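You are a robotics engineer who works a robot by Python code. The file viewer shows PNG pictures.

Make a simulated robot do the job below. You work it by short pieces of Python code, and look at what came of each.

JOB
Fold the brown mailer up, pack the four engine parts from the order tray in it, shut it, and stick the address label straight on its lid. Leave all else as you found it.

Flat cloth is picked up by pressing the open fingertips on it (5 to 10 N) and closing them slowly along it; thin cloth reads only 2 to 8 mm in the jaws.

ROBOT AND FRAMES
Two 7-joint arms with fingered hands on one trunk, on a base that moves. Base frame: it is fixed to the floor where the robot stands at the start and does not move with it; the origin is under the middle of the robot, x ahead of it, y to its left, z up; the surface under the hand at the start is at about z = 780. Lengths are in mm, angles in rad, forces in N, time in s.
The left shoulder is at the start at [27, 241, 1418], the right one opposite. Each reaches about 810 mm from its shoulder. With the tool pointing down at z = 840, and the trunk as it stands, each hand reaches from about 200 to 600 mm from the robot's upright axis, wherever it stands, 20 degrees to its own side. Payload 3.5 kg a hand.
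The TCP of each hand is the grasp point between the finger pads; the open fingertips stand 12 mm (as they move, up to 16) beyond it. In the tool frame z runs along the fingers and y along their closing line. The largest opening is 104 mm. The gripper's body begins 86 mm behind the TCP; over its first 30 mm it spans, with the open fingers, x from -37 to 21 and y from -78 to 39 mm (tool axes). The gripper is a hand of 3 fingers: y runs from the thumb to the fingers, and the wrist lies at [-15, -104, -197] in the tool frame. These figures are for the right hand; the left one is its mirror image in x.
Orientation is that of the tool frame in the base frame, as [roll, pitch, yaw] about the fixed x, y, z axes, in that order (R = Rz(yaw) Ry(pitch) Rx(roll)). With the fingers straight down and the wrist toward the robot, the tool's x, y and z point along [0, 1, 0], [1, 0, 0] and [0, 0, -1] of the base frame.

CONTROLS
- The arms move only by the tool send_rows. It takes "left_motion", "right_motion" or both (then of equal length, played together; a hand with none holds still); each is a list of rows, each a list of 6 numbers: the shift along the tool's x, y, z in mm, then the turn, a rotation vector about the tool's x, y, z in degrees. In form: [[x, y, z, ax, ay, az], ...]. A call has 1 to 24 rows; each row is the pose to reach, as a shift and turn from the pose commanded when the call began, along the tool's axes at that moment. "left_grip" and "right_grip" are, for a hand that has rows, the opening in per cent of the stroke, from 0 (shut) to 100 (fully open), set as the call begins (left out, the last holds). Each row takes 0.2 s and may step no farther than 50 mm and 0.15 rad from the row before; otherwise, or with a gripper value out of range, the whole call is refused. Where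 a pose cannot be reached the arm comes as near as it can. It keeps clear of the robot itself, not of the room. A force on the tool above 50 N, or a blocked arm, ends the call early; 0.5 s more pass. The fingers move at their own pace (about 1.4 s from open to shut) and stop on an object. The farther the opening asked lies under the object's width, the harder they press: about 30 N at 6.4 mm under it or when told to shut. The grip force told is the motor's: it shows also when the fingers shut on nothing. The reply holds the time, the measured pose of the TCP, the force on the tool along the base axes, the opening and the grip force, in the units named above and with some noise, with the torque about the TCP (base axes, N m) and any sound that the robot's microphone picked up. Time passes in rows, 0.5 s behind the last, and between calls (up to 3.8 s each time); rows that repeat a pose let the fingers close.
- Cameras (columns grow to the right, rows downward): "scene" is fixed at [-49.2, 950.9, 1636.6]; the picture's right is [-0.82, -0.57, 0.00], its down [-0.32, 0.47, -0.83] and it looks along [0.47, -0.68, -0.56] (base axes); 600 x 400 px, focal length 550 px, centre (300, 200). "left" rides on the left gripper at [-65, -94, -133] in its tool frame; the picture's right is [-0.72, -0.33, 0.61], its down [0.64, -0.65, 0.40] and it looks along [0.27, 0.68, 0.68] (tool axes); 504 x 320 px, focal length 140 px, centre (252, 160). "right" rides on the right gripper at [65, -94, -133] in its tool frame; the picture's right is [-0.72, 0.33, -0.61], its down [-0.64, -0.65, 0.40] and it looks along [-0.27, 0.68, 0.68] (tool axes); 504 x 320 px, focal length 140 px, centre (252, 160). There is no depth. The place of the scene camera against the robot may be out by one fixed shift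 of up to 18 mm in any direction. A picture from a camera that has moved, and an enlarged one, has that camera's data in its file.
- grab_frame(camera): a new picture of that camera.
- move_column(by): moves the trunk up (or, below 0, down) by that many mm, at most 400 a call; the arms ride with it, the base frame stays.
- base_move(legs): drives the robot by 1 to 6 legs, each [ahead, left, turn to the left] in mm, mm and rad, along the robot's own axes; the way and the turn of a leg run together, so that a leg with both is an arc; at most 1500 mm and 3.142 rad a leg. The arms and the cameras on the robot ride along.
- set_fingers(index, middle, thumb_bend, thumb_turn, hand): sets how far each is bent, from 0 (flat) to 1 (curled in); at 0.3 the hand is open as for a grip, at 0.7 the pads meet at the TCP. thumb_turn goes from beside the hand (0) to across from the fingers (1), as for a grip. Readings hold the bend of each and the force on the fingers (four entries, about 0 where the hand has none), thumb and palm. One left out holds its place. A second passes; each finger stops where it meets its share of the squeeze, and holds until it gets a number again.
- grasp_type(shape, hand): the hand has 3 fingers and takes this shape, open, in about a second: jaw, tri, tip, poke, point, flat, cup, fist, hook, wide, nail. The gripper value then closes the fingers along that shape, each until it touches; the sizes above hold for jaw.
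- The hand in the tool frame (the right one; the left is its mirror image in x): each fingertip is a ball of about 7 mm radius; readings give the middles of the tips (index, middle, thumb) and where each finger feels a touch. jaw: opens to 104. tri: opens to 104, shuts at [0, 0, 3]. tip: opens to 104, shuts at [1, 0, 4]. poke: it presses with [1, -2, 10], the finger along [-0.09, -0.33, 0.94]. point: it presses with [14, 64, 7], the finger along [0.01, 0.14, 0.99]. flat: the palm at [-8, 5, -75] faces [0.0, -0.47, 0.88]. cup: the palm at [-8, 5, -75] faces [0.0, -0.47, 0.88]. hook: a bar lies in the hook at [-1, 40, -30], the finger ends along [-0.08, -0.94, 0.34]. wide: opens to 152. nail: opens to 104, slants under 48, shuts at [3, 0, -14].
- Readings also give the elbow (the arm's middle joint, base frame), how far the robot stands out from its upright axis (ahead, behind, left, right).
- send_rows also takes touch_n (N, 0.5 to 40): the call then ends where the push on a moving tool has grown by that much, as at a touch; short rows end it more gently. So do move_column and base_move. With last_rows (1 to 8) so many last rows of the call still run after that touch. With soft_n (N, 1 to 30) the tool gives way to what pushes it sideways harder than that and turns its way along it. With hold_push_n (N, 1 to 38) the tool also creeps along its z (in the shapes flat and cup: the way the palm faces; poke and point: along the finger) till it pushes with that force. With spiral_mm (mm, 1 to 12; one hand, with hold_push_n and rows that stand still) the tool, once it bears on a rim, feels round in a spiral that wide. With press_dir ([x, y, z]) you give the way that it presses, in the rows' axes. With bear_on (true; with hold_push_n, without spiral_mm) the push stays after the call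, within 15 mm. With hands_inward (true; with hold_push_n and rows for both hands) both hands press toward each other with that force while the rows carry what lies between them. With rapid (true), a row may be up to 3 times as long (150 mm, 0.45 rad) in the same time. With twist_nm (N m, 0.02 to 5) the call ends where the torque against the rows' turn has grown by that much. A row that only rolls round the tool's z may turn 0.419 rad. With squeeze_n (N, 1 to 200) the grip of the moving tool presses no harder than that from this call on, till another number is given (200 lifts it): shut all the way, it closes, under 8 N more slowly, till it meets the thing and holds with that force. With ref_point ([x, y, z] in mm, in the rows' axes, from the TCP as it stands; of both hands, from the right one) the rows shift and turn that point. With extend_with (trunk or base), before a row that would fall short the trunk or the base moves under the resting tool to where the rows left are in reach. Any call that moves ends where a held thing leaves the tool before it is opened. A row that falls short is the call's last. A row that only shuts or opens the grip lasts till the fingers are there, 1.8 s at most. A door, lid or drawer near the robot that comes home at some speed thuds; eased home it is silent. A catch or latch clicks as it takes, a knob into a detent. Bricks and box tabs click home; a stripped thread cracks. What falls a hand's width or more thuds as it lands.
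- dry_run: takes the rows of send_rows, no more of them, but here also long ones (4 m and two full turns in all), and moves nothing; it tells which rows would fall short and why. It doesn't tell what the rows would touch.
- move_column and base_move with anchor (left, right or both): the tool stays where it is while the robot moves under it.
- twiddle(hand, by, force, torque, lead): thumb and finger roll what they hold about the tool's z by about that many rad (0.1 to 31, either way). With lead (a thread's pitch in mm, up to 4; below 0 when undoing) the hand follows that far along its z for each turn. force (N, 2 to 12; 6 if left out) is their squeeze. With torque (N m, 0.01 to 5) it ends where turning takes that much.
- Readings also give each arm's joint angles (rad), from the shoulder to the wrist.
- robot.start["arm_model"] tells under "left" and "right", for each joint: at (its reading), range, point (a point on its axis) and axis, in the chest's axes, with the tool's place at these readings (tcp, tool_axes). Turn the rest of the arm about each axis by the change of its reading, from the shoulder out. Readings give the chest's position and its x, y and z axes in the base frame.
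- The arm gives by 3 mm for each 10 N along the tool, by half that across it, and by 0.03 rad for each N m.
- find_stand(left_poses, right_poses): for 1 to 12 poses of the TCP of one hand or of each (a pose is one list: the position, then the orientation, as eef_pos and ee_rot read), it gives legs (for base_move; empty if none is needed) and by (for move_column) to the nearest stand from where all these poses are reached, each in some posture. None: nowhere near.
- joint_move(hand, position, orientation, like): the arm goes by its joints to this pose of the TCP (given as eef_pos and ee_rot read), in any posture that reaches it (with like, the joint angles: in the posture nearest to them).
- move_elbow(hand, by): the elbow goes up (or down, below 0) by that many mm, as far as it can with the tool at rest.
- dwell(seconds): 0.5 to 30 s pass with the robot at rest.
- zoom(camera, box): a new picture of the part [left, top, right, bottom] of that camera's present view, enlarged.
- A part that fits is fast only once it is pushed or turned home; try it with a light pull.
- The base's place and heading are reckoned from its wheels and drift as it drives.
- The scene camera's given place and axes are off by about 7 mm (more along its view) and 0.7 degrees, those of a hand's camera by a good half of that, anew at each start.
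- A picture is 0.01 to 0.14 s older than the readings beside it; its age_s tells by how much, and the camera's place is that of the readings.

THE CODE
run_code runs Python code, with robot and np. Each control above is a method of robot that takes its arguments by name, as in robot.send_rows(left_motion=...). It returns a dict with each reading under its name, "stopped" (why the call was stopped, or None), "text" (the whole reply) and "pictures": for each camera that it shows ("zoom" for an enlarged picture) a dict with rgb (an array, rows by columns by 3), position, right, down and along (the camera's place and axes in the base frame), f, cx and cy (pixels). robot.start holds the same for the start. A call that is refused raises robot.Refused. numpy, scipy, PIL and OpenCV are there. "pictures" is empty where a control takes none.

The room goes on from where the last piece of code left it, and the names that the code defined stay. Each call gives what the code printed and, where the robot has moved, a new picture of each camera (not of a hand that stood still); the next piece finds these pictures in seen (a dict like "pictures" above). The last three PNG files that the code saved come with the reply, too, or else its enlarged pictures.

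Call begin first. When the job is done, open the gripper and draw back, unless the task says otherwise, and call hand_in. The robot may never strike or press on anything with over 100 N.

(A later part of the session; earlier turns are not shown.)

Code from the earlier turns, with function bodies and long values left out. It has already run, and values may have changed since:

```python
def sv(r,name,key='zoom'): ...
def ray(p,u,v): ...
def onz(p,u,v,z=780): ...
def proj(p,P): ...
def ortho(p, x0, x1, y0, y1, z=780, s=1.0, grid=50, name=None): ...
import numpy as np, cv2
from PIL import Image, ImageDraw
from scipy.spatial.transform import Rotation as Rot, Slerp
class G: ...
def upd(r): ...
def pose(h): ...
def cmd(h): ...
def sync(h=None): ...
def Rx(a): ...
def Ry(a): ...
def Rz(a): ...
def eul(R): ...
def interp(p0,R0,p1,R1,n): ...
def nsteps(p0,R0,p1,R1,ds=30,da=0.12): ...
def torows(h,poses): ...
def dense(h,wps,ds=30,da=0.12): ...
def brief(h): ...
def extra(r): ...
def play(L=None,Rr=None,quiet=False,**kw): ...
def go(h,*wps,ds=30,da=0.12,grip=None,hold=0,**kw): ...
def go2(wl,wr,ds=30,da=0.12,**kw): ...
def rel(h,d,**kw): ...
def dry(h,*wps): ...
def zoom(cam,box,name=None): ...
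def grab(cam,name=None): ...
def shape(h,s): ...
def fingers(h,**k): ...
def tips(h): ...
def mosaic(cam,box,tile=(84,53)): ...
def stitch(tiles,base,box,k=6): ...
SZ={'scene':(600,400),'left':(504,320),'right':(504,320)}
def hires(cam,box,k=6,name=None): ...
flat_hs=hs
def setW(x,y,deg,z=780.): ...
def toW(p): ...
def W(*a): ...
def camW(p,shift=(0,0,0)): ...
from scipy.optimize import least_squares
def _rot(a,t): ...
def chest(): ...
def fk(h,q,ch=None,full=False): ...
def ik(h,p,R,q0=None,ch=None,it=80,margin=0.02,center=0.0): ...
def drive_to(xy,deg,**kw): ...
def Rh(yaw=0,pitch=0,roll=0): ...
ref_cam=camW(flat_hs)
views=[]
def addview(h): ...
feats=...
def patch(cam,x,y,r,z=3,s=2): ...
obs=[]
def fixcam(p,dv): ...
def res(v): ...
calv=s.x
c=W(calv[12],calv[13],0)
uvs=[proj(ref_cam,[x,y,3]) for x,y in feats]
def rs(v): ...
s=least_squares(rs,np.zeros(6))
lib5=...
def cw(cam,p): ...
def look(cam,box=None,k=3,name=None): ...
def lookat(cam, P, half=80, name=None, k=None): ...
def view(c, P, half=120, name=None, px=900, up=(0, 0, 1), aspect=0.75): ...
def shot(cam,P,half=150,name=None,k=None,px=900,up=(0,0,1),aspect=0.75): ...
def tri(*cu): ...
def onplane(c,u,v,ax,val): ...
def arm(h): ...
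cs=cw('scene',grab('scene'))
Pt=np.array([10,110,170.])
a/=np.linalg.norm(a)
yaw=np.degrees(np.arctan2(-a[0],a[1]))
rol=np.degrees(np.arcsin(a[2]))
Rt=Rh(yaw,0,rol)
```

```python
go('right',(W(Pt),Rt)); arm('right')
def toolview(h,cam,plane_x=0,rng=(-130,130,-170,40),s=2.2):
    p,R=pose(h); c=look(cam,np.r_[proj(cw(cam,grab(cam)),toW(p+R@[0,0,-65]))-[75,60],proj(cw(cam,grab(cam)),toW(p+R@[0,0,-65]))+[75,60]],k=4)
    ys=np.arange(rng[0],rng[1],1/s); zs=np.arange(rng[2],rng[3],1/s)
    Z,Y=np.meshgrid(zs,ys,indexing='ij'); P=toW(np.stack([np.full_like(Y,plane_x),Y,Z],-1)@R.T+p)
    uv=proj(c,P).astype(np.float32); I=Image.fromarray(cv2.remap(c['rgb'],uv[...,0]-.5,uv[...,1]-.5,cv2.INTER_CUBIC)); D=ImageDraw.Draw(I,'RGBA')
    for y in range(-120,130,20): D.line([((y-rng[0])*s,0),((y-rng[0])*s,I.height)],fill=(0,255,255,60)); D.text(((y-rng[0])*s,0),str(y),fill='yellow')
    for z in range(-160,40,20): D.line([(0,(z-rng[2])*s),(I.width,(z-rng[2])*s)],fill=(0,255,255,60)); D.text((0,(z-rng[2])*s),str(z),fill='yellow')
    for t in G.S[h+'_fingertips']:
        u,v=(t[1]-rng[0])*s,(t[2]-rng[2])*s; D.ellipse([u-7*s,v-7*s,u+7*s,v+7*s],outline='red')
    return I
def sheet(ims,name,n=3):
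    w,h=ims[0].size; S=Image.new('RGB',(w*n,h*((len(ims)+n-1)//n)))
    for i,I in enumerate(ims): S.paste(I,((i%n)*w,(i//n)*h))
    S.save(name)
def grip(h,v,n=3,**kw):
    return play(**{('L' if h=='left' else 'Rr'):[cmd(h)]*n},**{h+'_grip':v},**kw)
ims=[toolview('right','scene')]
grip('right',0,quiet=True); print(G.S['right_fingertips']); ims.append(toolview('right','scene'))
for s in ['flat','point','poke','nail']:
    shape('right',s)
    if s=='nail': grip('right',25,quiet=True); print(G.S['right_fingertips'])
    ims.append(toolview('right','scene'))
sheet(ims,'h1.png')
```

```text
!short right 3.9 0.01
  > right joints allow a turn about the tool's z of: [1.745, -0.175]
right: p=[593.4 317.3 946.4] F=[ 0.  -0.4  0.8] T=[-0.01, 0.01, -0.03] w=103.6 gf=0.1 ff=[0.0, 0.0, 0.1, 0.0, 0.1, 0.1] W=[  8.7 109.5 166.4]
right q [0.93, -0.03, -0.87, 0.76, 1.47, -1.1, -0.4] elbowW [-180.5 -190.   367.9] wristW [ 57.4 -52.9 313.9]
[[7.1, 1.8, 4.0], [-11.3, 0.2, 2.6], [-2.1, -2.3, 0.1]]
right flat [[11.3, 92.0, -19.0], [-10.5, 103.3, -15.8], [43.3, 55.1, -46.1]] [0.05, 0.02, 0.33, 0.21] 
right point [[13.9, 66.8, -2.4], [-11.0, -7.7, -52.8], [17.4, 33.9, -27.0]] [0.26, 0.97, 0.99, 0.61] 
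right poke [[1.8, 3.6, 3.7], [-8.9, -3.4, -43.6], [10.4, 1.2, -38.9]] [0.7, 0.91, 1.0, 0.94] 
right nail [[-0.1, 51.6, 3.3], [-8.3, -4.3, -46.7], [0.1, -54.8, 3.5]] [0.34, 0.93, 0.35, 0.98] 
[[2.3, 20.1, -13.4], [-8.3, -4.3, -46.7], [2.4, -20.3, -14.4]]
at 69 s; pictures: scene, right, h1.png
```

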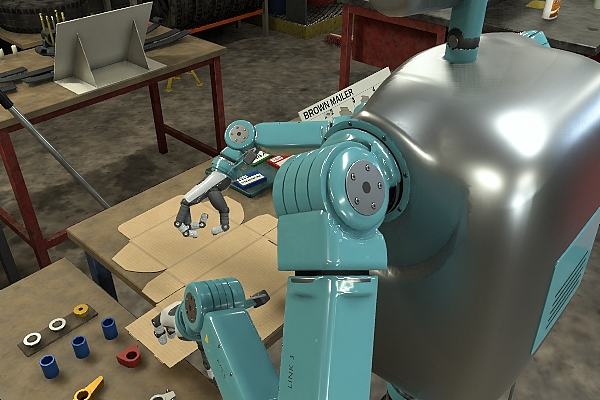

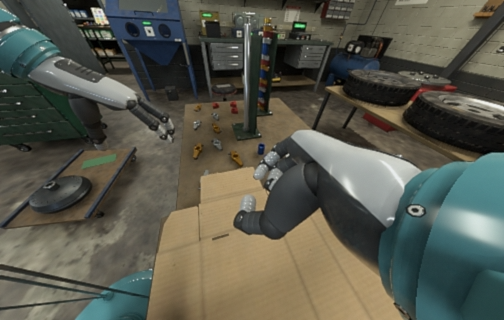

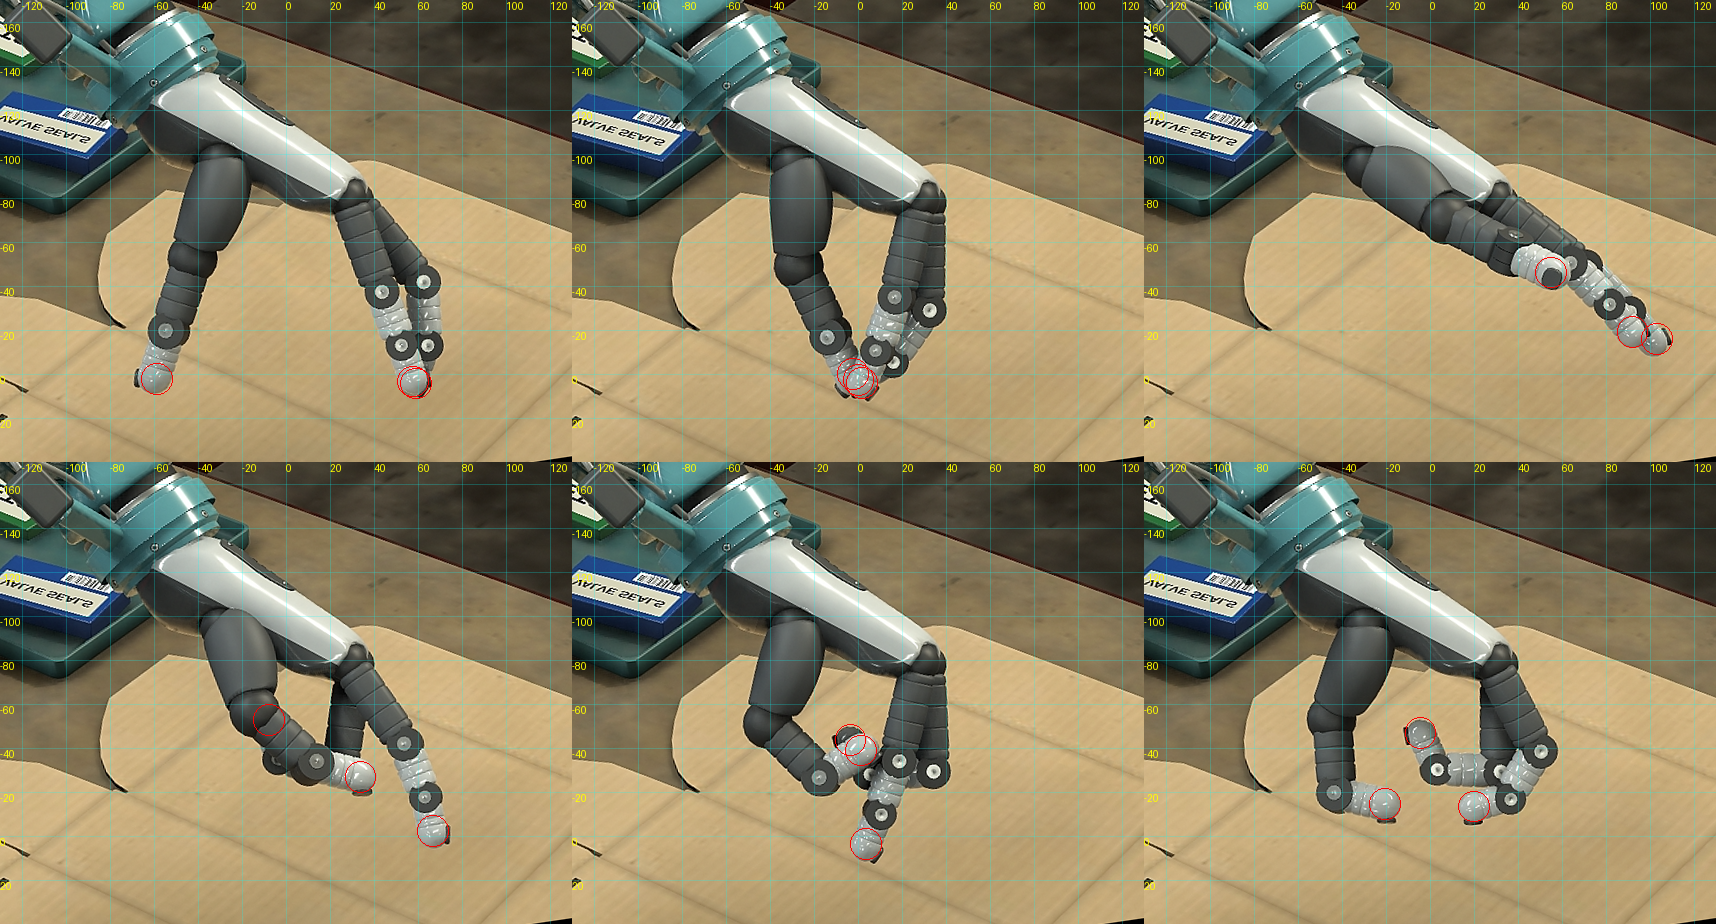

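```python
lib6=r'''
def tipsW(h): return toW(tips(h))
def at(h,Pw,R,off):
    # TCP pose which puts tool-frame point off at work-frame point Pw
    return (W(Pw)-R@np.array(off,float),R)
def F(h): return np.array(G.S[h+'_force'])@G.WR
def st(h): print(h,'tipsW',tipsW(h).tolist().__repr__() if False else np.round(tipsW(h),1).tolist(),'F',F(h),'ff',G.S[h+'_finger forces'])
def press(h,n,rows=4,**kw):
    return play(**{('L' if h=='left' else 'Rr'):[cmd(h)]*rows},hold_push_n=n,**kw)
'''
open('lib6.py','w').write(lib6); exec(lib6)
shape('right','tip')
R90=Rh(80)
go('right',(W(10,-10,100),R90),(W(10,-10,30),R90)); arm('right')
r=go('right',(W(10,-10,5),R90),ds=5,touch_n=3); st('right'); print(r['text'])
```

```text
right tip [[0.1, 55.6, 3.4], [-8.3, -4.3, -46.7], [0.6, -58.0, 1.3]] [0.33, 0.93, 0.35, 0.98] 
  > right joints allow a turn about the tool's z of: [1.745, -0.349]
right: p=[578.7 199.5 810.4] F=[0.1 0.  0.5] T=[0.01, 0.01, 0.0] w=98.0 gf=0.1 ff=[0.0, 0.0, 0.0, 0.1, 0.0, 0.1] W=[ 9.7 -9.2 30.4]
right q [0.76, 0.18, -1.02, 0.91, 1.3, -0.88, -1.07] elbowW [-216.6 -251.   328.3] wristW [   7.1 -116.   227.8]
  > right joints allow a turn about the tool's z of: [1.571, -0.175] | stopped in row 6 (right hand): the force on the tool changed by as much as was asked; the commanded pose now lies on the row's line, as far along as the tool got
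  stopped: stopped in row 6 (right hand): the force on the tool changed by as much as was asked; the commanded pose now lies on the row's line, as far along as the tool got
right: p=[579.5 200.7 792.4] F=[ 0.4 -0.3  1.6] T=[-0.01, -0.05, 0.01] w=93.3 gf=0.0 ff=[0.8, 0.1, 0.0, 0.0, 0.9, 0.0] W=[10.3 -7.9 12.4]
right tipsW [[19.2, 48.3, 10.6], [17.6, -13.6, 59.1], [-0.5, -67.2, 10.4]] F [ 0.4 -0.2  1.6] ff [0.8, 0.1, 0.0, 0.0, 0.9, 0.0]
time: 75.1
left_eef_pos: [440.7, 528.1, 909.8]
left_ee_rot: [3.137, -0.003, 1.439]
left_force: [0.0, 0.9, 0.8]
left_ft_torque: [-0.02, 0.0, -0.01]
left_width: 101.5
left_finger_force: 0.1
left_shape: jaw
left_bend: [0.31, 0.3, 0.3, 0.97]
left_finger forces: [0.1, 0.0, 0.1, 0.0, 0.1, 0.1]
left_fingertips: [[-6.8, 58.2, 3.3], [11.6, 58.8, 4.2], [0.4, -60.0, 1.8]]
left_joint angles: [-0.496, 0.517, -0.038, 2.372, 0.162, -1.133, 0.428]
left_elbow: [89.1, 685.6, 1088.9]
right_eef_pos: [579.5, 200.7, 792.4]
right_ee_rot: [3.141, 0.003, 2.835]
right_force: [0.4, -0.3, 1.6]
right_ft_torque: [-0.01, -0.05, 0.01]
right_width: 93.3
right_finger_force: 0.0
right_shape: tip
right_bend: [0.31, 0.93, 0.33, 0.97]
right_finger forces: [0.8, 0.1, 0.0, 0.0, 0.9, 0.0]
right_fingertips: [[1.0, 56.9, 1.8], [-8.3, -4.3, -46.7], [0.4, -60.3, 2.0]]
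right_touch: [[-0.1, 57.7, 8.9], -, [-0.4, -60.5, 8.1]]
right_joint angles: [0.752, 0.131, -1.007, 0.789, 1.321, -0.846, -1.162]
right_elbow: [326.3, 5.9, 1107.6]
right joints allow a turn about the tool's z of: [1.571, -0.175]
trunk travel left (down, up): [-422.0, 332.0]
robot x, y, heading: [111.8, 291.2, -0.127]
stands out: [519.0, 240.0, 458.0, 333.0]
chest position: [132.1, 287.8, 1328.8]
chest axes: [[0.9906, -0.1274, -0.0504], [0.1276, 0.9918, 0.0], [0.05, -0.0064, 0.9987]]
stopped in row 6 (right hand): the force on the tool changed by as much as was asked; the commanded pose now lies on the row's line, as far along as the tool got
at 75 s; pictures: scene, right
```

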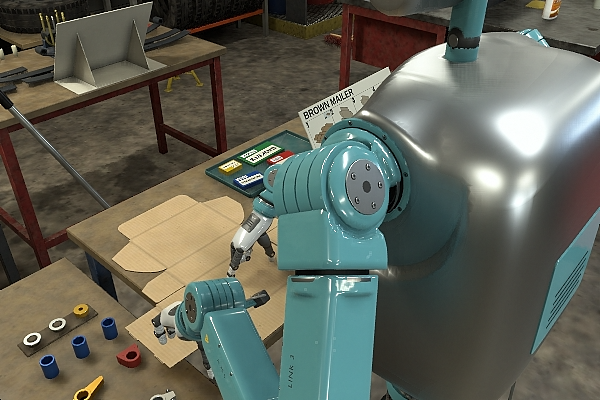

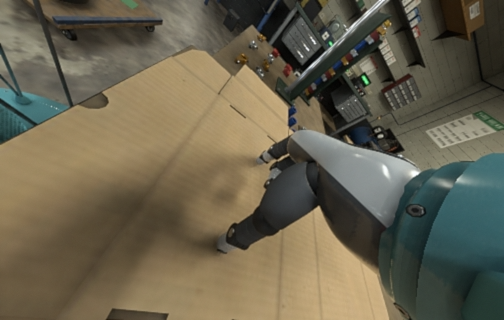

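```python
press('right',6,rows=5); st('right')
r=rel('right',G.WR@[-32,0,0],ds=4,hold_push_n=6); st('right')
pl=look('left',[250,0,504,220],k=4)
ortho(pl,-220,420,-320,320,z=3,s=1.5,grid=20,name='o1.png')
```

```text
> right joints allow a turn about the tool's z of: [1.571, -0.175]
right: p=[579.5 201.6 791.9] F=[-0.2  2.1  7. ] T=[0.26, -0.06, 0.01] w=87.2 gf=0.1 ff=[4.8, 0.0, 0.0, 0.0, 1.1, 0.0] W=[10.2 -7.  11.9]
right tipsW [[18.5, 42.1, 8.1], [17.4, -13.2, 58.6], [0.5, -61.1, 9.1]] F [-0.5  2.1  7. ] ff [4.8, 0.0, 0.0, 0.0, 1.1, 0.0]
  > right joints allow a turn about the tool's z of: [1.396, -0.524]
right: p=[550.8 205.5 792.2] F=[ 2.3 -0.7  6.1] T=[0.31, -0.1, -0.14] w=90.1 gf=0.0 ff=[6.5, 0.1, 0.0, 0.0, 0.3, 0.0] W=[-18.8  -6.9  12.2]
right tipsW [[-11.3, 40.7, 8.3], [-11.8, -13.3, 58.9], [-29.0, -65.8, 10.2]] F [ 2.4 -0.4  6.1] ff [6.5, 0.1, 0.0, 0.0, 0.3, 0.0]
at 85 s; pictures: scene, right, o1.png
```

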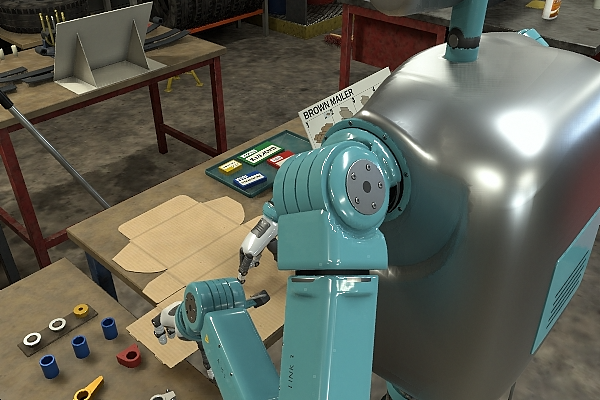

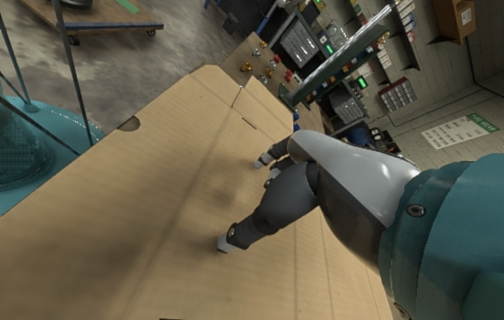

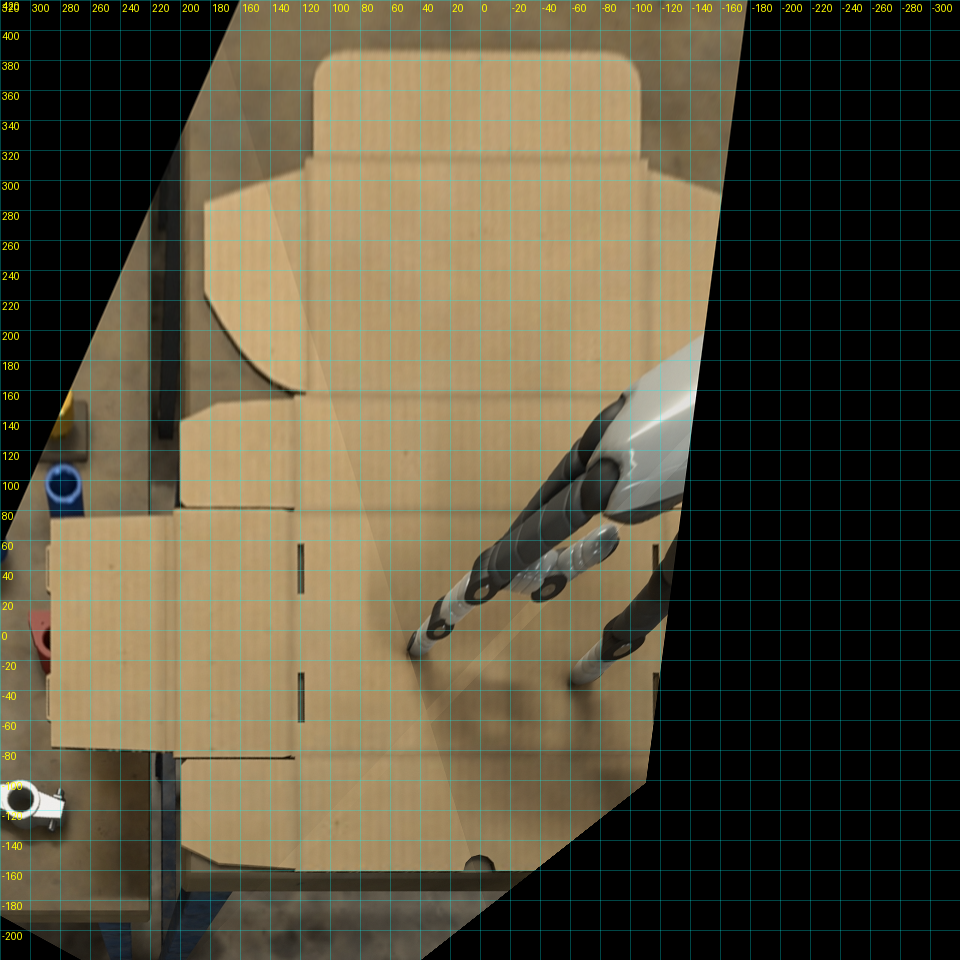

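```python
rel('right',[0,0,30],quiet=True)
shape('right','flat'); fingers('right',index=0.12,middle=0.10)
t=np.array(G.S['right_fingertips']); off=(t[0]+t[1])/2
R=Rh(55,0,0)
go('right',at('right',[40,0,30],R,off)); st('right')
go('right',at('right',[40,0,5],R,off),ds=5,touch_n=2); st('right')
press('right',4,rows=5); st('right')
r=rel('right',G.WR@[-15,0,0],ds=3,hold_push_n=4); st('right'); print(G.S.get('right_touch'))
pl=look('left',[250,0,504,220],k=3)
ortho(pl,-220,420,-320,320,z=3,s=1.5,grid=20,name='o1.png')
```

```text
!short right 3.6 0.02
right flat [[10.8, 94.6, -22.3], [-11.1, 99.7, -11.5], [48.0, 51.6, -44.3]] [0.01, 0.05, 0.34, 0.1] 
right [[8.8, 83.0, -11.7], [-11.5, 92.6, -6.6], [40.9, 55.5, -46.1]] [0.11, 0.1, 0.73, 0.06] [0.0, 0.0, 0.0, 0.0, 0.1, 0.1] 
  > right joints allow a turn about the tool's z of: [1.396, -1.047]
right: p=[548.1 141.4 800.2] F=[-0.4  0.2  0.3] T=[0.01, 0.01, 0.01] w=39.1 gf=0.1 ff=[0.0, 0.0, 0.0, 0.0, 0.0, 0.1] W=[-13.  -70.8  20.2]
right tipsW [[27.7, 2.1, 31.8], [49.4, -2.3, 28.1], [-14.3, -1.9, 66.3]] F [-0.4  0.1  0.3] ff [0.0, 0.0, 0.0, 0.0, 0.0, 0.1]
  > right joints allow a turn about the tool's z of: [1.222, -0.873] | stopped in row 5 (right hand): the force on the tool changed by as much as was asked; the commanded pose now lies on the row's line, as far along as the tool got
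  stopped: stopped in row 5 (right hand): the force on the tool changed by as much as was asked; the commanded pose now lies on the row's line, as far along as the tool got
right: p=[551.  141.1 780.6] F=[-0.3  0.4  1.9] T=[0.09, -0.08, -0.02] w=39.1 gf=1.1 ff=[0.1, 1.1, 0.0, 0.1, 0.0, 0.1] W=[-10.1 -70.7   0.6]
right tipsW [[30.5, 2.1, 13.0], [51.8, -2.2, 8.0], [-11.8, -2.2, 47.2]] F [-0.4  0.4  1.9] ff [0.1, 1.1, 0.0, 0.1, 0.0, 0.1]
  > right joints allow a turn about the tool's z of: [1.222, -0.873]
right: p=[550.7 139.9 777.7] F=[-0.1  0.2 -0.1] T=[0.08, -0.09, 0.01] w=39.1 gf=0.4 ff=[0.3, 0.4, 0.1, 0.0, 0.1, 0.1] W=[-10.2 -72.   -2.3]
right tipsW [[30.3, 0.9, 10.3], [52.5, -0.6, 10.5], [-12.0, -3.4, 44.3]] F [-0.1  0.2 -0.1] ff [0.3, 0.4, 0.1, 0.0, 0.1, 0.1]
  > right joints allow a turn about the tool's z of: [1.222, -1.047]
right: p=[536.  143.4 778.1] F=[0.2 0.6 2.8] T=[0.17, -0.19, -0.01] w=38.9 gf=1.5 ff=[0.0, 2.5, 0.0, 0.0, 0.0, 0.0] W=[-25.2 -70.4  -1.9]
right tipsW [[14.4, 3.6, 10.6], [36.8, -0.4, 9.4], [-27.5, -2.2, 45.1]] F [0.1 0.6 2.8] ff [0.0, 2.5, 0.0, 0.0, 0.0, 0.0]
[None, [-11.7, 92.6, -3.4], None]
at 96 s; pictures: scene, right, o1.png
```

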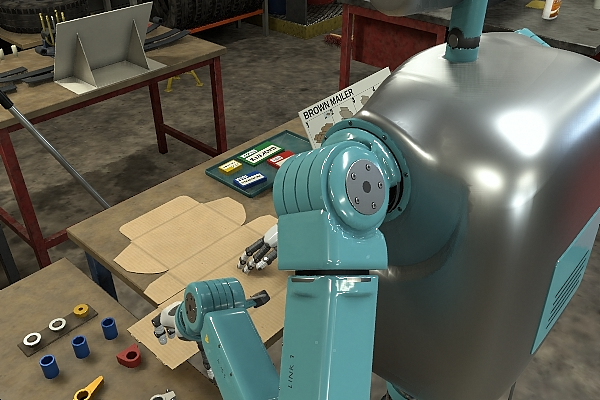

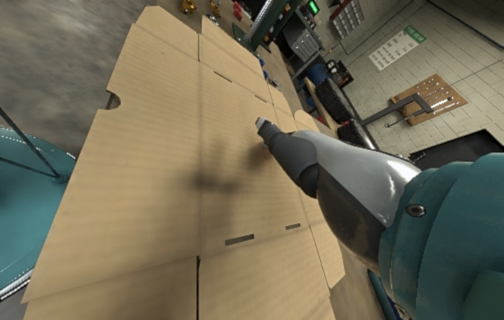

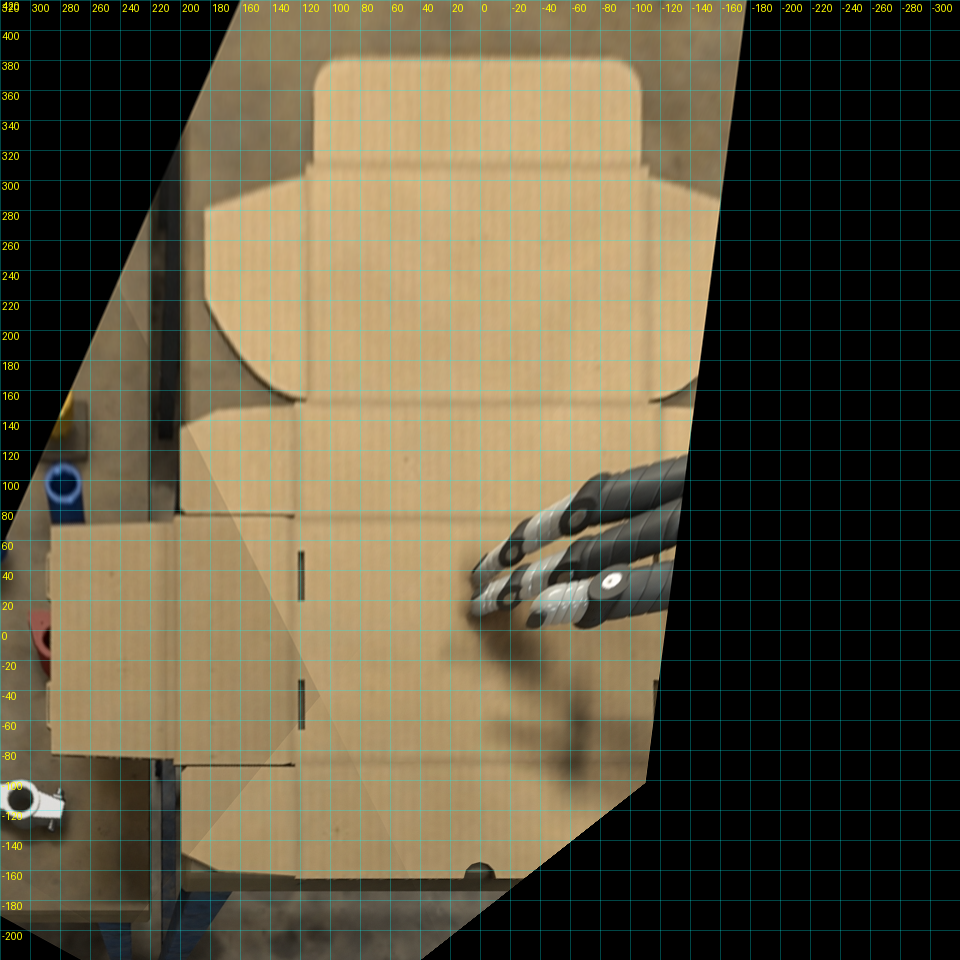

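```python
lib7=r'''
def keep(h,dW,dR=None,n=None,ds=5,hold=2,**kw):
    # move relative to the commanded pose (no re-sync), shift given in the work frame
    p,R=pose(h); d=R.T@(G.WR@np.array(dW,float))
    n=n or max(1,int(np.ceil(np.linalg.norm(d)/ds)))
    rows=[list(map(float,np.r_[d*(i+1)/n,0,0,0])) for i in range(n)]; rows+= [rows[-1]]*min(hold,24-n)
    r=upd(robot.send_rows(**{h+'_motion':rows},**kw))
    if G.C.get(h) is not None: G.C[h]=None if r['stopped'] else (G.C[h][0]+G.WR@np.array(dW,float),G.C[h][1])
    if r['stopped']: print('stopped',r['stopped'])
    return r
'''
open('lib7.py','w').write(lib7); exec(lib7)
keep('right',[0,0,-2]); st('right')
keep('right',[0,0,-2]); st('right')
keep('right',[-10,0,0],hold=0); st('right')
keep('right',[-10,0,0],hold=0); st('right')
pl=look('left',[250,0,504,220],k=3)
ortho(pl,-220,420,-320,320,z=3,s=1.5,grid=20,name='o1.png')
```

```text
right tipsW [[14.9, 1.9, 8.5], [36.6, -1.9, 8.0], [-27.1, -3.8, 42.9]] F [ 0.6 -0.8  3.7] ff [0.6, 3.0, 0.0, 0.0, 0.0, 0.0]
right tipsW [[13.9, 1.4, 7.2], [37.7, -0.7, 7.1], [-27.5, -2.3, 42.7]] F [-1.  -1.8  7.1] ff [1.3, 5.2, 0.0, 0.0, 0.0, 0.0]
right tipsW [[8.8, 3.6, 12.6], [30.1, -0.1, 8.3], [-33.5, -1.3, 46.2]] F [3.4 0.1 8.8] ff [0.0, 8.2, 0.0, 0.0, 0.0, 0.0]
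right tipsW [[-4.6, 5.2, 10.8], [22.1, -0.6, 8.5], [-46.8, 0.0, 44.4]] F [0.4 2.3 6.2] ff [0.1, 7.1, 0.1, 0.1, 0.1, 0.0]
at 100 s; pictures: scene, right, o1.png
```

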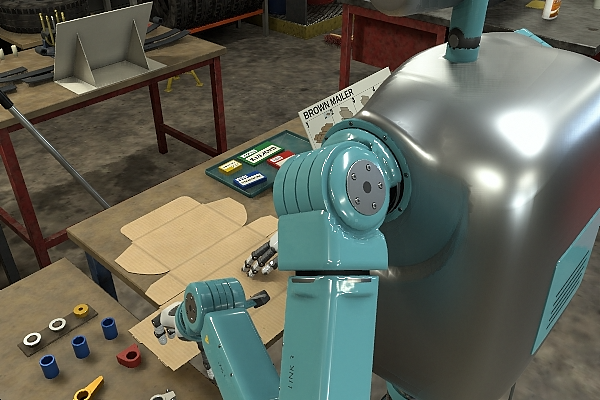

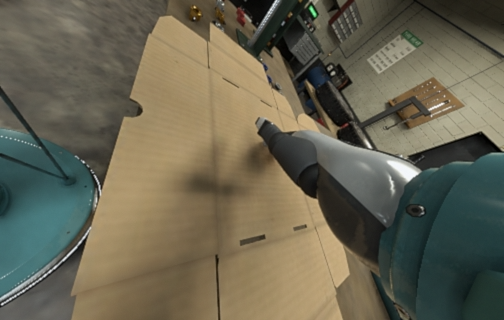

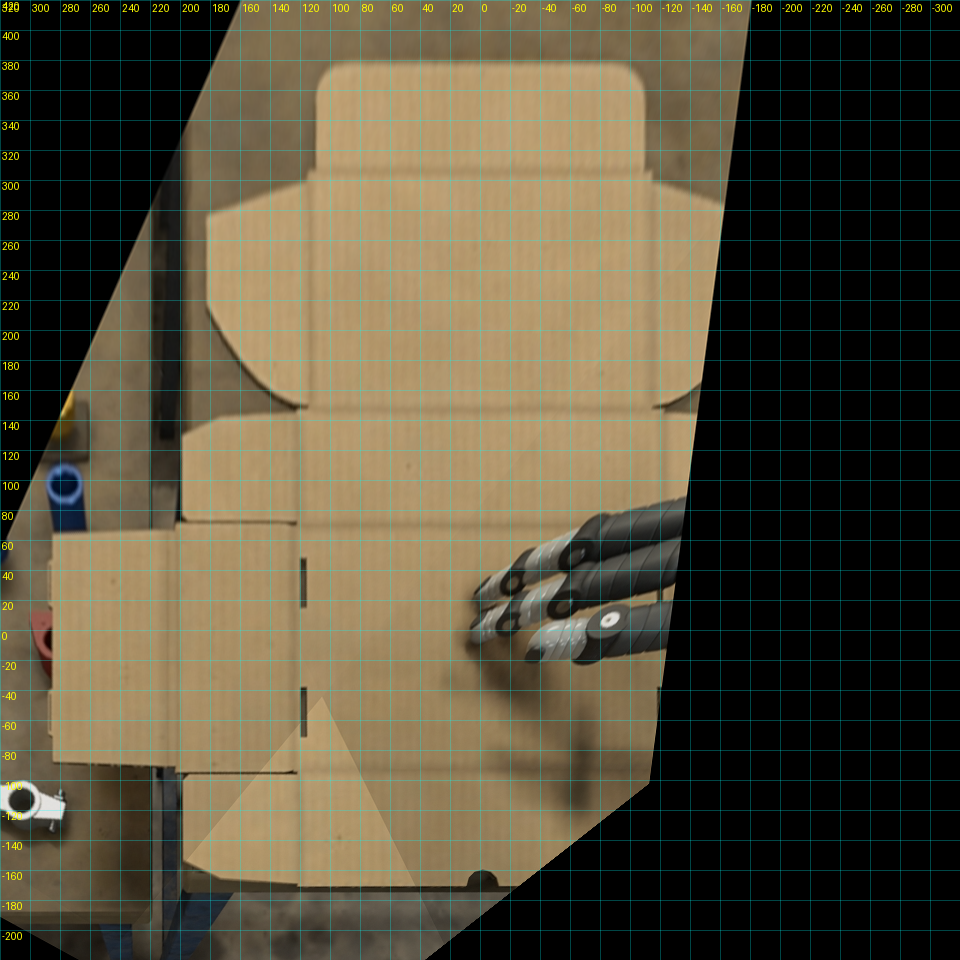

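```python
def findblank(c,guess=(0,0),idx=(0,1,2,3),r=30,zz=3,verbose=True):
    A=[];B=[]
    for fi in idx:
        x,y=feats[fi]; rr=24 if fi<4 else 16
        X,Y=x*1.005,y*1.009
        T=patch(ref_cam,x,y,rr); I=patch(c,X+guess[0],Y+guess[1],rr+r,z=zz)
        m=cv2.matchTemplate(I,T,cv2.TM_CCOEFF_NORMED); _,mx,_,loc=cv2.minMaxLoc(m)
        d=np.array([-(loc[1]-2*r)/2,-(loc[0]-2*r)/2])+guess
        if verbose: print(fi,(x,y),round(mx,2),d)
        if mx>0.75: A.append((X,Y));B.append(d)
    return np.array(A),np.array(B)
rel('right',[0,0,15],quiet=True)
go('right',at('right',[55,0,20],R,off),quiet=True)
go('right',at('right',[55,0,9.5],R,off),ds=4,hold=2,quiet=True); st('right')
keep('right',[-30,0,0],ds=12,hold=0); st('right')
pl=look('left',[250,0,504,220],k=3)
findblank(pl,(-20,0),idx=(0,1,4,6,8,9,11,13,14),r=20);
```

```text
!short right 6.5 0.026
right tipsW [[45.4, 1.7, 12.9], [67.2, -2.1, 9.6], [3.9, -2.2, 48.0]] F [0.1 0.  1.7] ff [0.0, 1.4, 0.0, 0.1, 0.0, 0.0]
right tipsW [[14.0, 0.2, 13.6], [36.8, -4.2, 9.7], [-27.6, -3.8, 48.5]] F [-0.6  0.3  1. ] ff [0.0, 1.3, 0.0, 0.1, 0.0, 0.0]
0 (43.5, 117.7) 0.92 [-17.5  -1.5]
1 (-42.3, 117.7) 0.93 [-17.5  -1.5]
4 (82, 122) 0.81 [-17.5  -2. ]
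6 (-82, 122) 0.93 [-17.5  -1.5]
8 (159.5, 115) 0.9 [-17.5  -1. ]
9 (159.5, -113) 0.91 [-17.   -2.5]
11 (286, 182) 0.93 [-17.  -2.]
13 (317, 114) 0.93 [-17.  -2.]
14 (317, -112) 0.94 [-17.  -2.]
at 105 s; pictures: scene, right, 438_zoom.png, 439_zoom.png, 440_zoom.png
```

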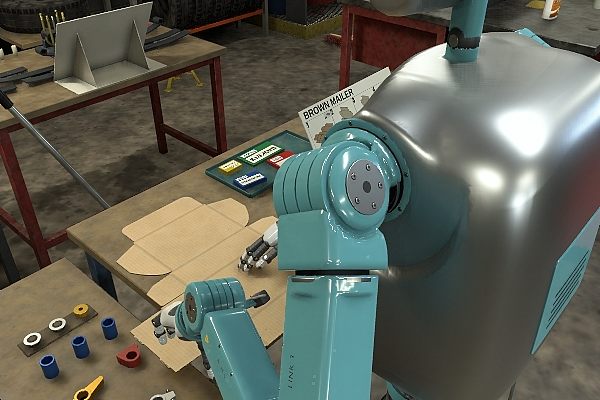

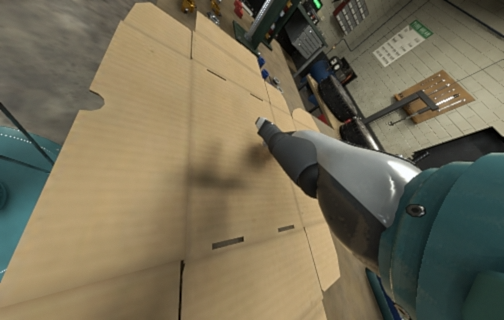

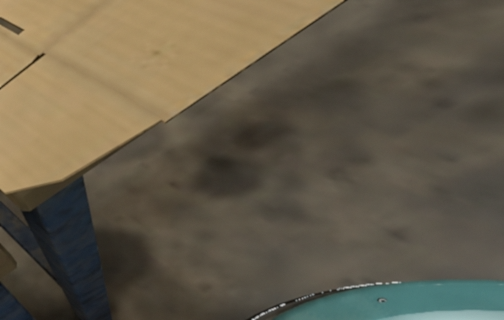

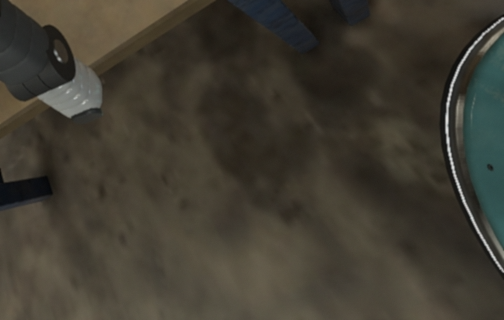

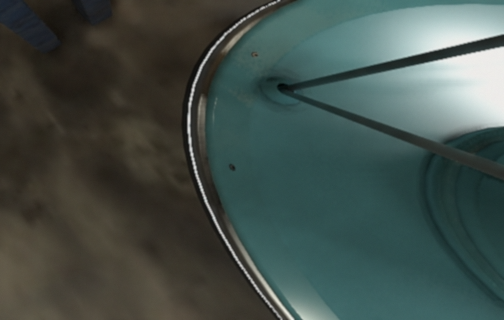

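```python
for i in range(2):
    rel('right',[0,0,12],quiet=True)
    go('right',at('right',[50,0,20],R,off),quiet=True)
    go('right',at('right',[50,0,7.5],R,off),ds=4,hold=2,quiet=True); st('right')
    keep('right',[-36,0,0],ds=6,hold=0); st('right')
    pl=look('left',[250,0,504,220],k=3)
    A,B=findblank(pl,(-30,0),idx=(0,1,4,6,8,9,11,13,14),r=20,verbose=False); print(B.mean(0),B.std(0))
    if B.mean(0)[0]<-27: break
rel('right',[0,0,25],quiet=True)
ortho(pl,-220,420,-320,320,z=3,s=1.5,grid=20,name='o1.png')
```

```text
right tipsW [[38.8, 3.7, 12.0], [61.3, 0.3, 7.7], [-3.1, -0.6, 46.5]] F [-1.2  0.   5.4] ff [0.1, 5.6, 0.0, 0.0, 0.1, 0.1]
right tipsW [[2.7, 3.3, 8.6], [26.6, 0.7, 8.1], [-38.9, -0.6, 43.5]] F [ 0.9 -0.5  2.8] ff [0.8, 1.6, 0.0, 0.0, 0.1, 0.1]
[-29.8  -0.1] [0.9 0.8]
at 111 s; pictures: scene, right, o1.png
```

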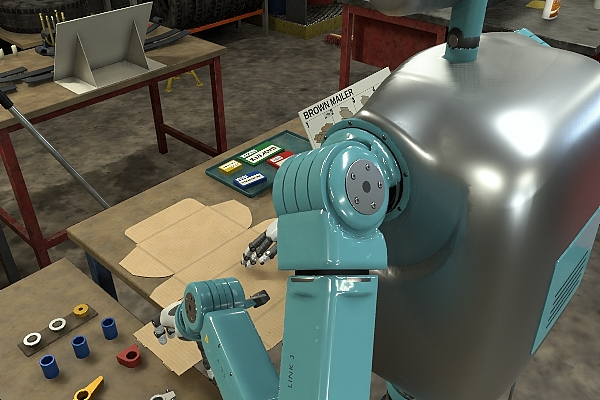

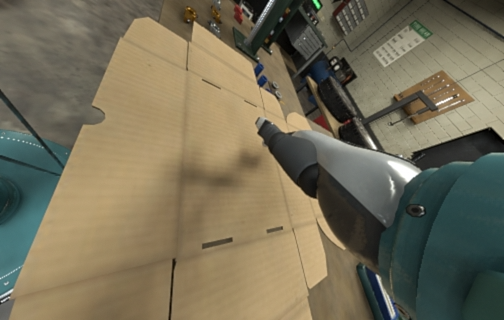

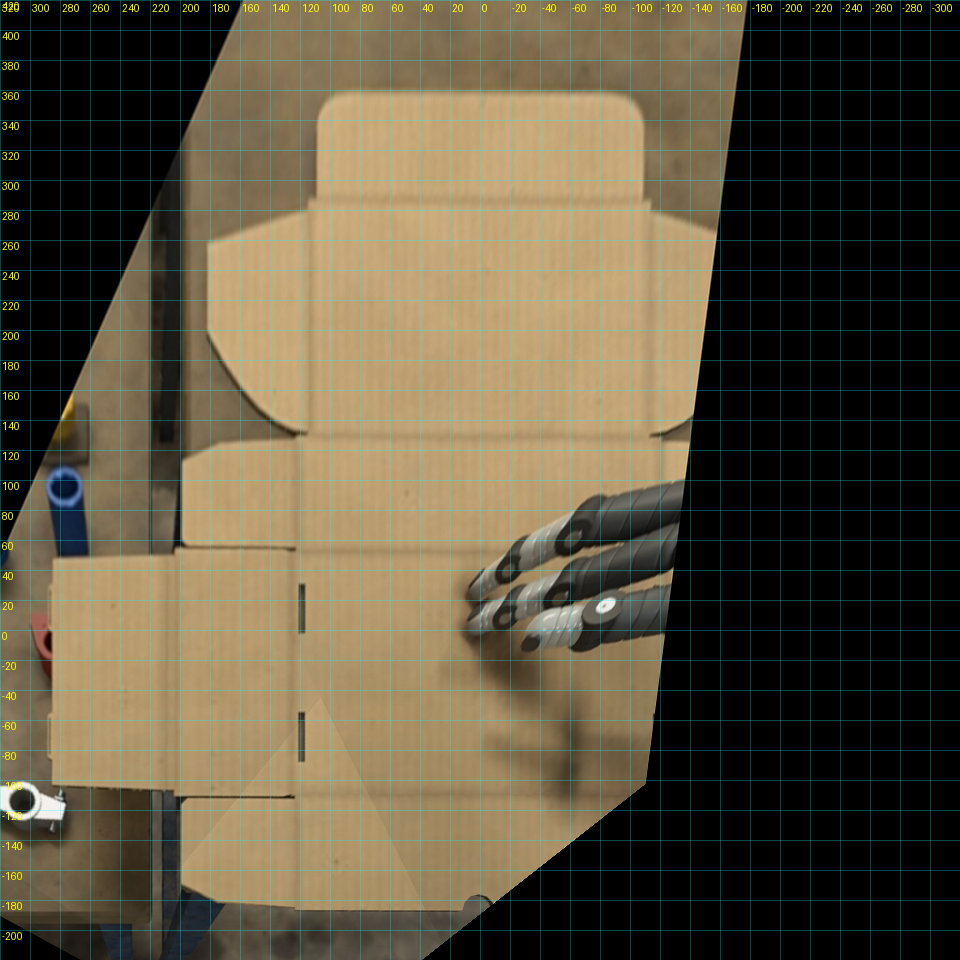

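```python
rel('right',[0,0,50],quiet=True)
shape('right','jaw')
go('right',(W(-22,-15,50),Rh(80)),grip=75,quiet=True)
go('right',(W(-22,-15,22),Rh(80)),quiet=True); st('right')
go('right',(W(-22,-15,8),Rh(80)),ds=4,touch_n=3,quiet=True); st('right')
shape('left','flat')
tl=np.array(G.S['left_fingertips']); offL=tl[1]
RL=Rh(-45,38)
wp=[at('left',[-215,110,90],RL,offL),at('left',[-215,70,-16],RL,offL)]
dry('left',*wp)
```

```text
right jaw [[5.8, 59.8, 1.9], [-11.1, 59.7, 3.4], [7.9, -53.1, 4.1]] [0.31, 0.3, 0.32, 0.9] 
right tipsW [[-19.6, 31.9, 18.9], [-2.7, 29.8, 18.3], [-30.0, -60.2, 19.9]] F [ 0.9 -0.5 -0.6] ff [0.0, 0.0, 0.0, 0.0, 0.0, 0.0]
right tipsW [[-19.0, 31.6, 10.9], [-2.1, 29.5, 10.3], [-29.6, -60.4, 11.7]] F [-0.  -0.6  1.8] ff [0.0, 2.2, 0.1, 0.0, 0.0, 0.1]
left flat [[-11.3, 93.7, -23.2], [11.5, 100.5, -15.7], [-47.3, 52.8, -45.0]] [0.02, 0.04, 0.34, 0.1] 
every row is in reach
left fingertips at the last pose, as now bent (base frame): [[343.0, 302.0, 766.0], [367.0, 306.0, 765.0], [288.0, 317.0, 758.0]]
at 117 s; pictures: scene, right, left
```

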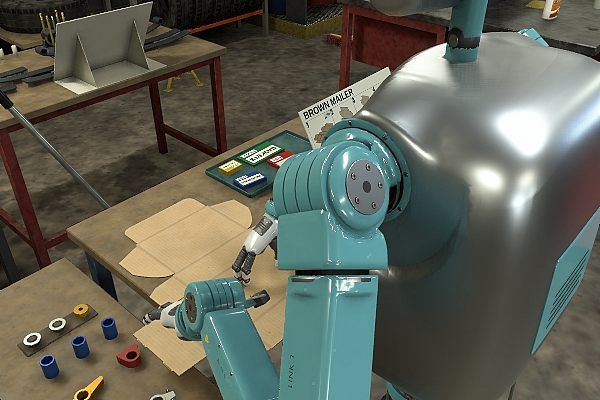

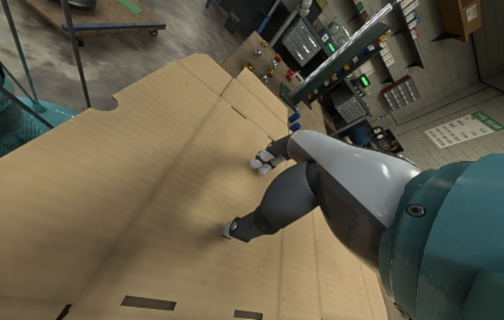

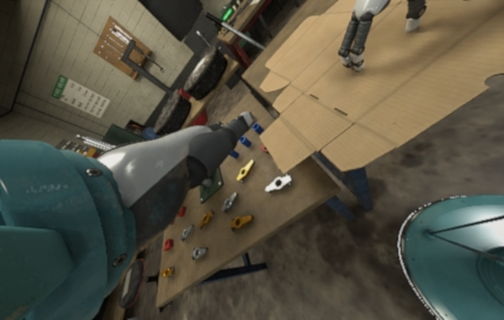

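```python
go('left',*wp); arm('left')
press('right',12,rows=8,bear_on=True); st('right')
go('left',at('left',[-177,40,-16],RL,offL),ds=8,touch_n=3); st('left'); st('right')
shot('left',[-150,20,0],120,'z1.png');
```

```text
> left joints allow a turn about the tool's z of: [1.571, -0.349]
left: p=[314.8 356.5 691.4] F=[0.2 0.  0.6] T=[-0.02, 0.03, -0.01] w=95.7 gf=0.1 ff=[0.0, 0.0, 0.1, 0.0, 0.0, 0.0] W=[-272.6  111.6  -88.6]
left q [-0.26, 0.3, -0.66, 0.92, -0.1, 0.83, 0.08] elbowW [-491.7  330.9  261. ] wristW [-405.7  267.2    2.3]
  > right joints allow a turn about the tool's z of: [1.396, -0.524]
right: p=[546.8 198.8 795.1] F=[-4.2 -2.9 13.5] T=[0.2, -0.09, 0.18] w=77.0 gf=0.1 ff=[0.0, 10.2, 0.0, 0.0, 3.6, 0.1] W=[-21.8 -14.1  15.1]
right tipsW [[-19.8, 31.9, 11.8], [-2.7, 28.3, 11.5], [-29.4, -59.4, 11.6]] F [-3.8 -3.4 13.5] ff [0.0, 10.2, 0.0, 0.0, 3.6, 0.1]
  > left joints allow a turn about the tool's z of: [1.571, -0.175]
left: p=[348.2 319.9 687.9] F=[ 0.6  0.3 -0.1] T=[0.0, 0.0, -0.01] w=95.7 gf=0.1 ff=[0.0, 0.0, 0.0, 0.0, 0.1, 0.0] W=[-234.7   79.7  -92.1]
left tipsW [[-200.2, 29.3, -12.5], [-176.7, 37.2, -11.6], [-252.6, 41.0, -20.7]] F [ 0.6  0.4 -0.1] ff [0.0, 0.0, 0.0, 0.0, 0.1, 0.0]
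right tipsW [[-19.6, 32.4, 10.8], [-2.9, 29.8, 10.8], [-30.8, -59.9, 10.1]] F [-2.  -0.3 12.1] ff [0.0, 6.9, 0.1, 0.1, 5.3, 0.1]
at 124 s; pictures: scene, left, z1.png
```

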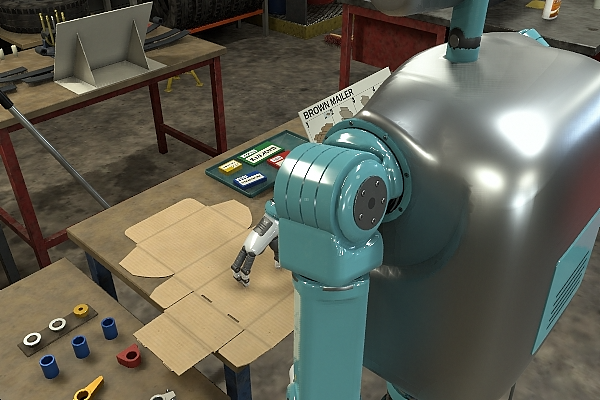

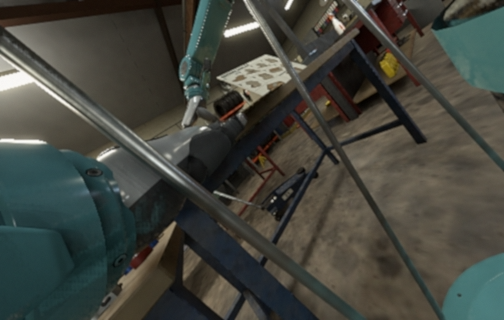

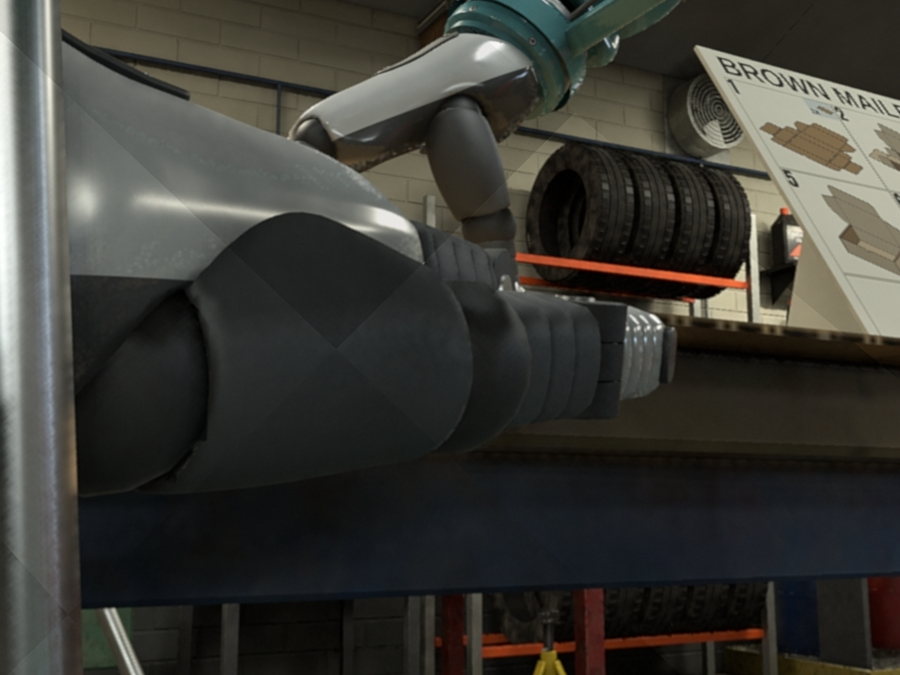

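```python
offL=np.array(G.S['left_fingertips'])[1]
hx=-110.5
def fw(th,rho=64,y=37,gap=8.5):
    t=np.radians(th); return np.array([hx-rho*np.cos(t)-gap*np.sin(t),y,1.5+rho*np.sin(t)-gap*np.cos(t)])
def RLf(th): return Rh(-45,38-18*min(th,90)/90)
for th in [8,20,35,50,70,90]:
    go('left',at('left',fw(th),RLf(th),offL),ds=5,hold=3,quiet=True); print(th,end=' '); st('left')
st('right')
c1=shot('right',[-130,0,30],170,'z1.png')
go('left',at('left',fw(90)+[-60,0,0],RLf(90),offL),ds=8,hold=3,quiet=True); st('left')
c2=shot('right',[-130,0,30],170,'z2.png')
```

```text
8 left tipsW [[-198.1, 27.4, -0.3], [-173.0, 35.4, -0.9], [-250.6, 39.8, -6.8]] F [ 0.1  0.3 -1.7] ff [0.0, 2.2, 0.0, 0.1, 0.0, 0.0]
20 left tipsW [[-195.4, 27.4, 14.2], [-171.2, 35.5, 12.8], [-248.1, 39.9, 9.9]] F [-0.7  0.6 -2.8] ff [0.1, 3.4, 0.0, 0.1, 0.0, 0.0]
35 left tipsW [[-190.9, 26.8, 30.8], [-168.3, 33.5, 33.7], [-243.7, 39.5, 28.8]] F [-3.2  1.5 -3.4] ff [0.0, 4.6, 0.0, 0.0, 0.0, 0.0]
50 left tipsW [[-181.4, 26.7, 43.5], [-158.4, 35.5, 38.4], [-234.3, 39.4, 43.6]] F [-2.5 -0.3 -2.7] ff [0.0, 4.1, 0.0, 0.0, 0.0, 0.0]
70 left tipsW [[-164.1, 28.4, 59.3], [-139.2, 36.0, 63.6], [-216.8, 41.1, 62.7]] F [-3.7  1.2 -2.1] ff [0.0, 4.2, 0.1, 0.0, 0.1, 0.0]
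90 left tipsW [[-142.1, 27.5, 69.9], [-118.5, 35.5, 65.1], [-194.7, 40.0, 75.7]] F [-2.8  0.9  0.9] ff [0.0, 3.7, 0.1, 0.0, 0.1, 0.1]
right tipsW [[-16.2, 33.4, 12.0], [0.2, 30.9, 12.4], [-26.8, -58.7, 12.3]] F [ 2.2  1.  12.7] ff [0.1, 7.2, 0.0, 0.0, 5.2, 0.0]
left tipsW [[-201.1, 28.3, 67.7], [-177.3, 36.1, 65.5], [-253.6, 40.7, 74.1]] F [-0.3 -0.2  0.3] ff [0.0, 0.0, 0.0, 0.0, 0.0, 0.0]
at 139 s; pictures: scene, left, z1.png, z2.png
```

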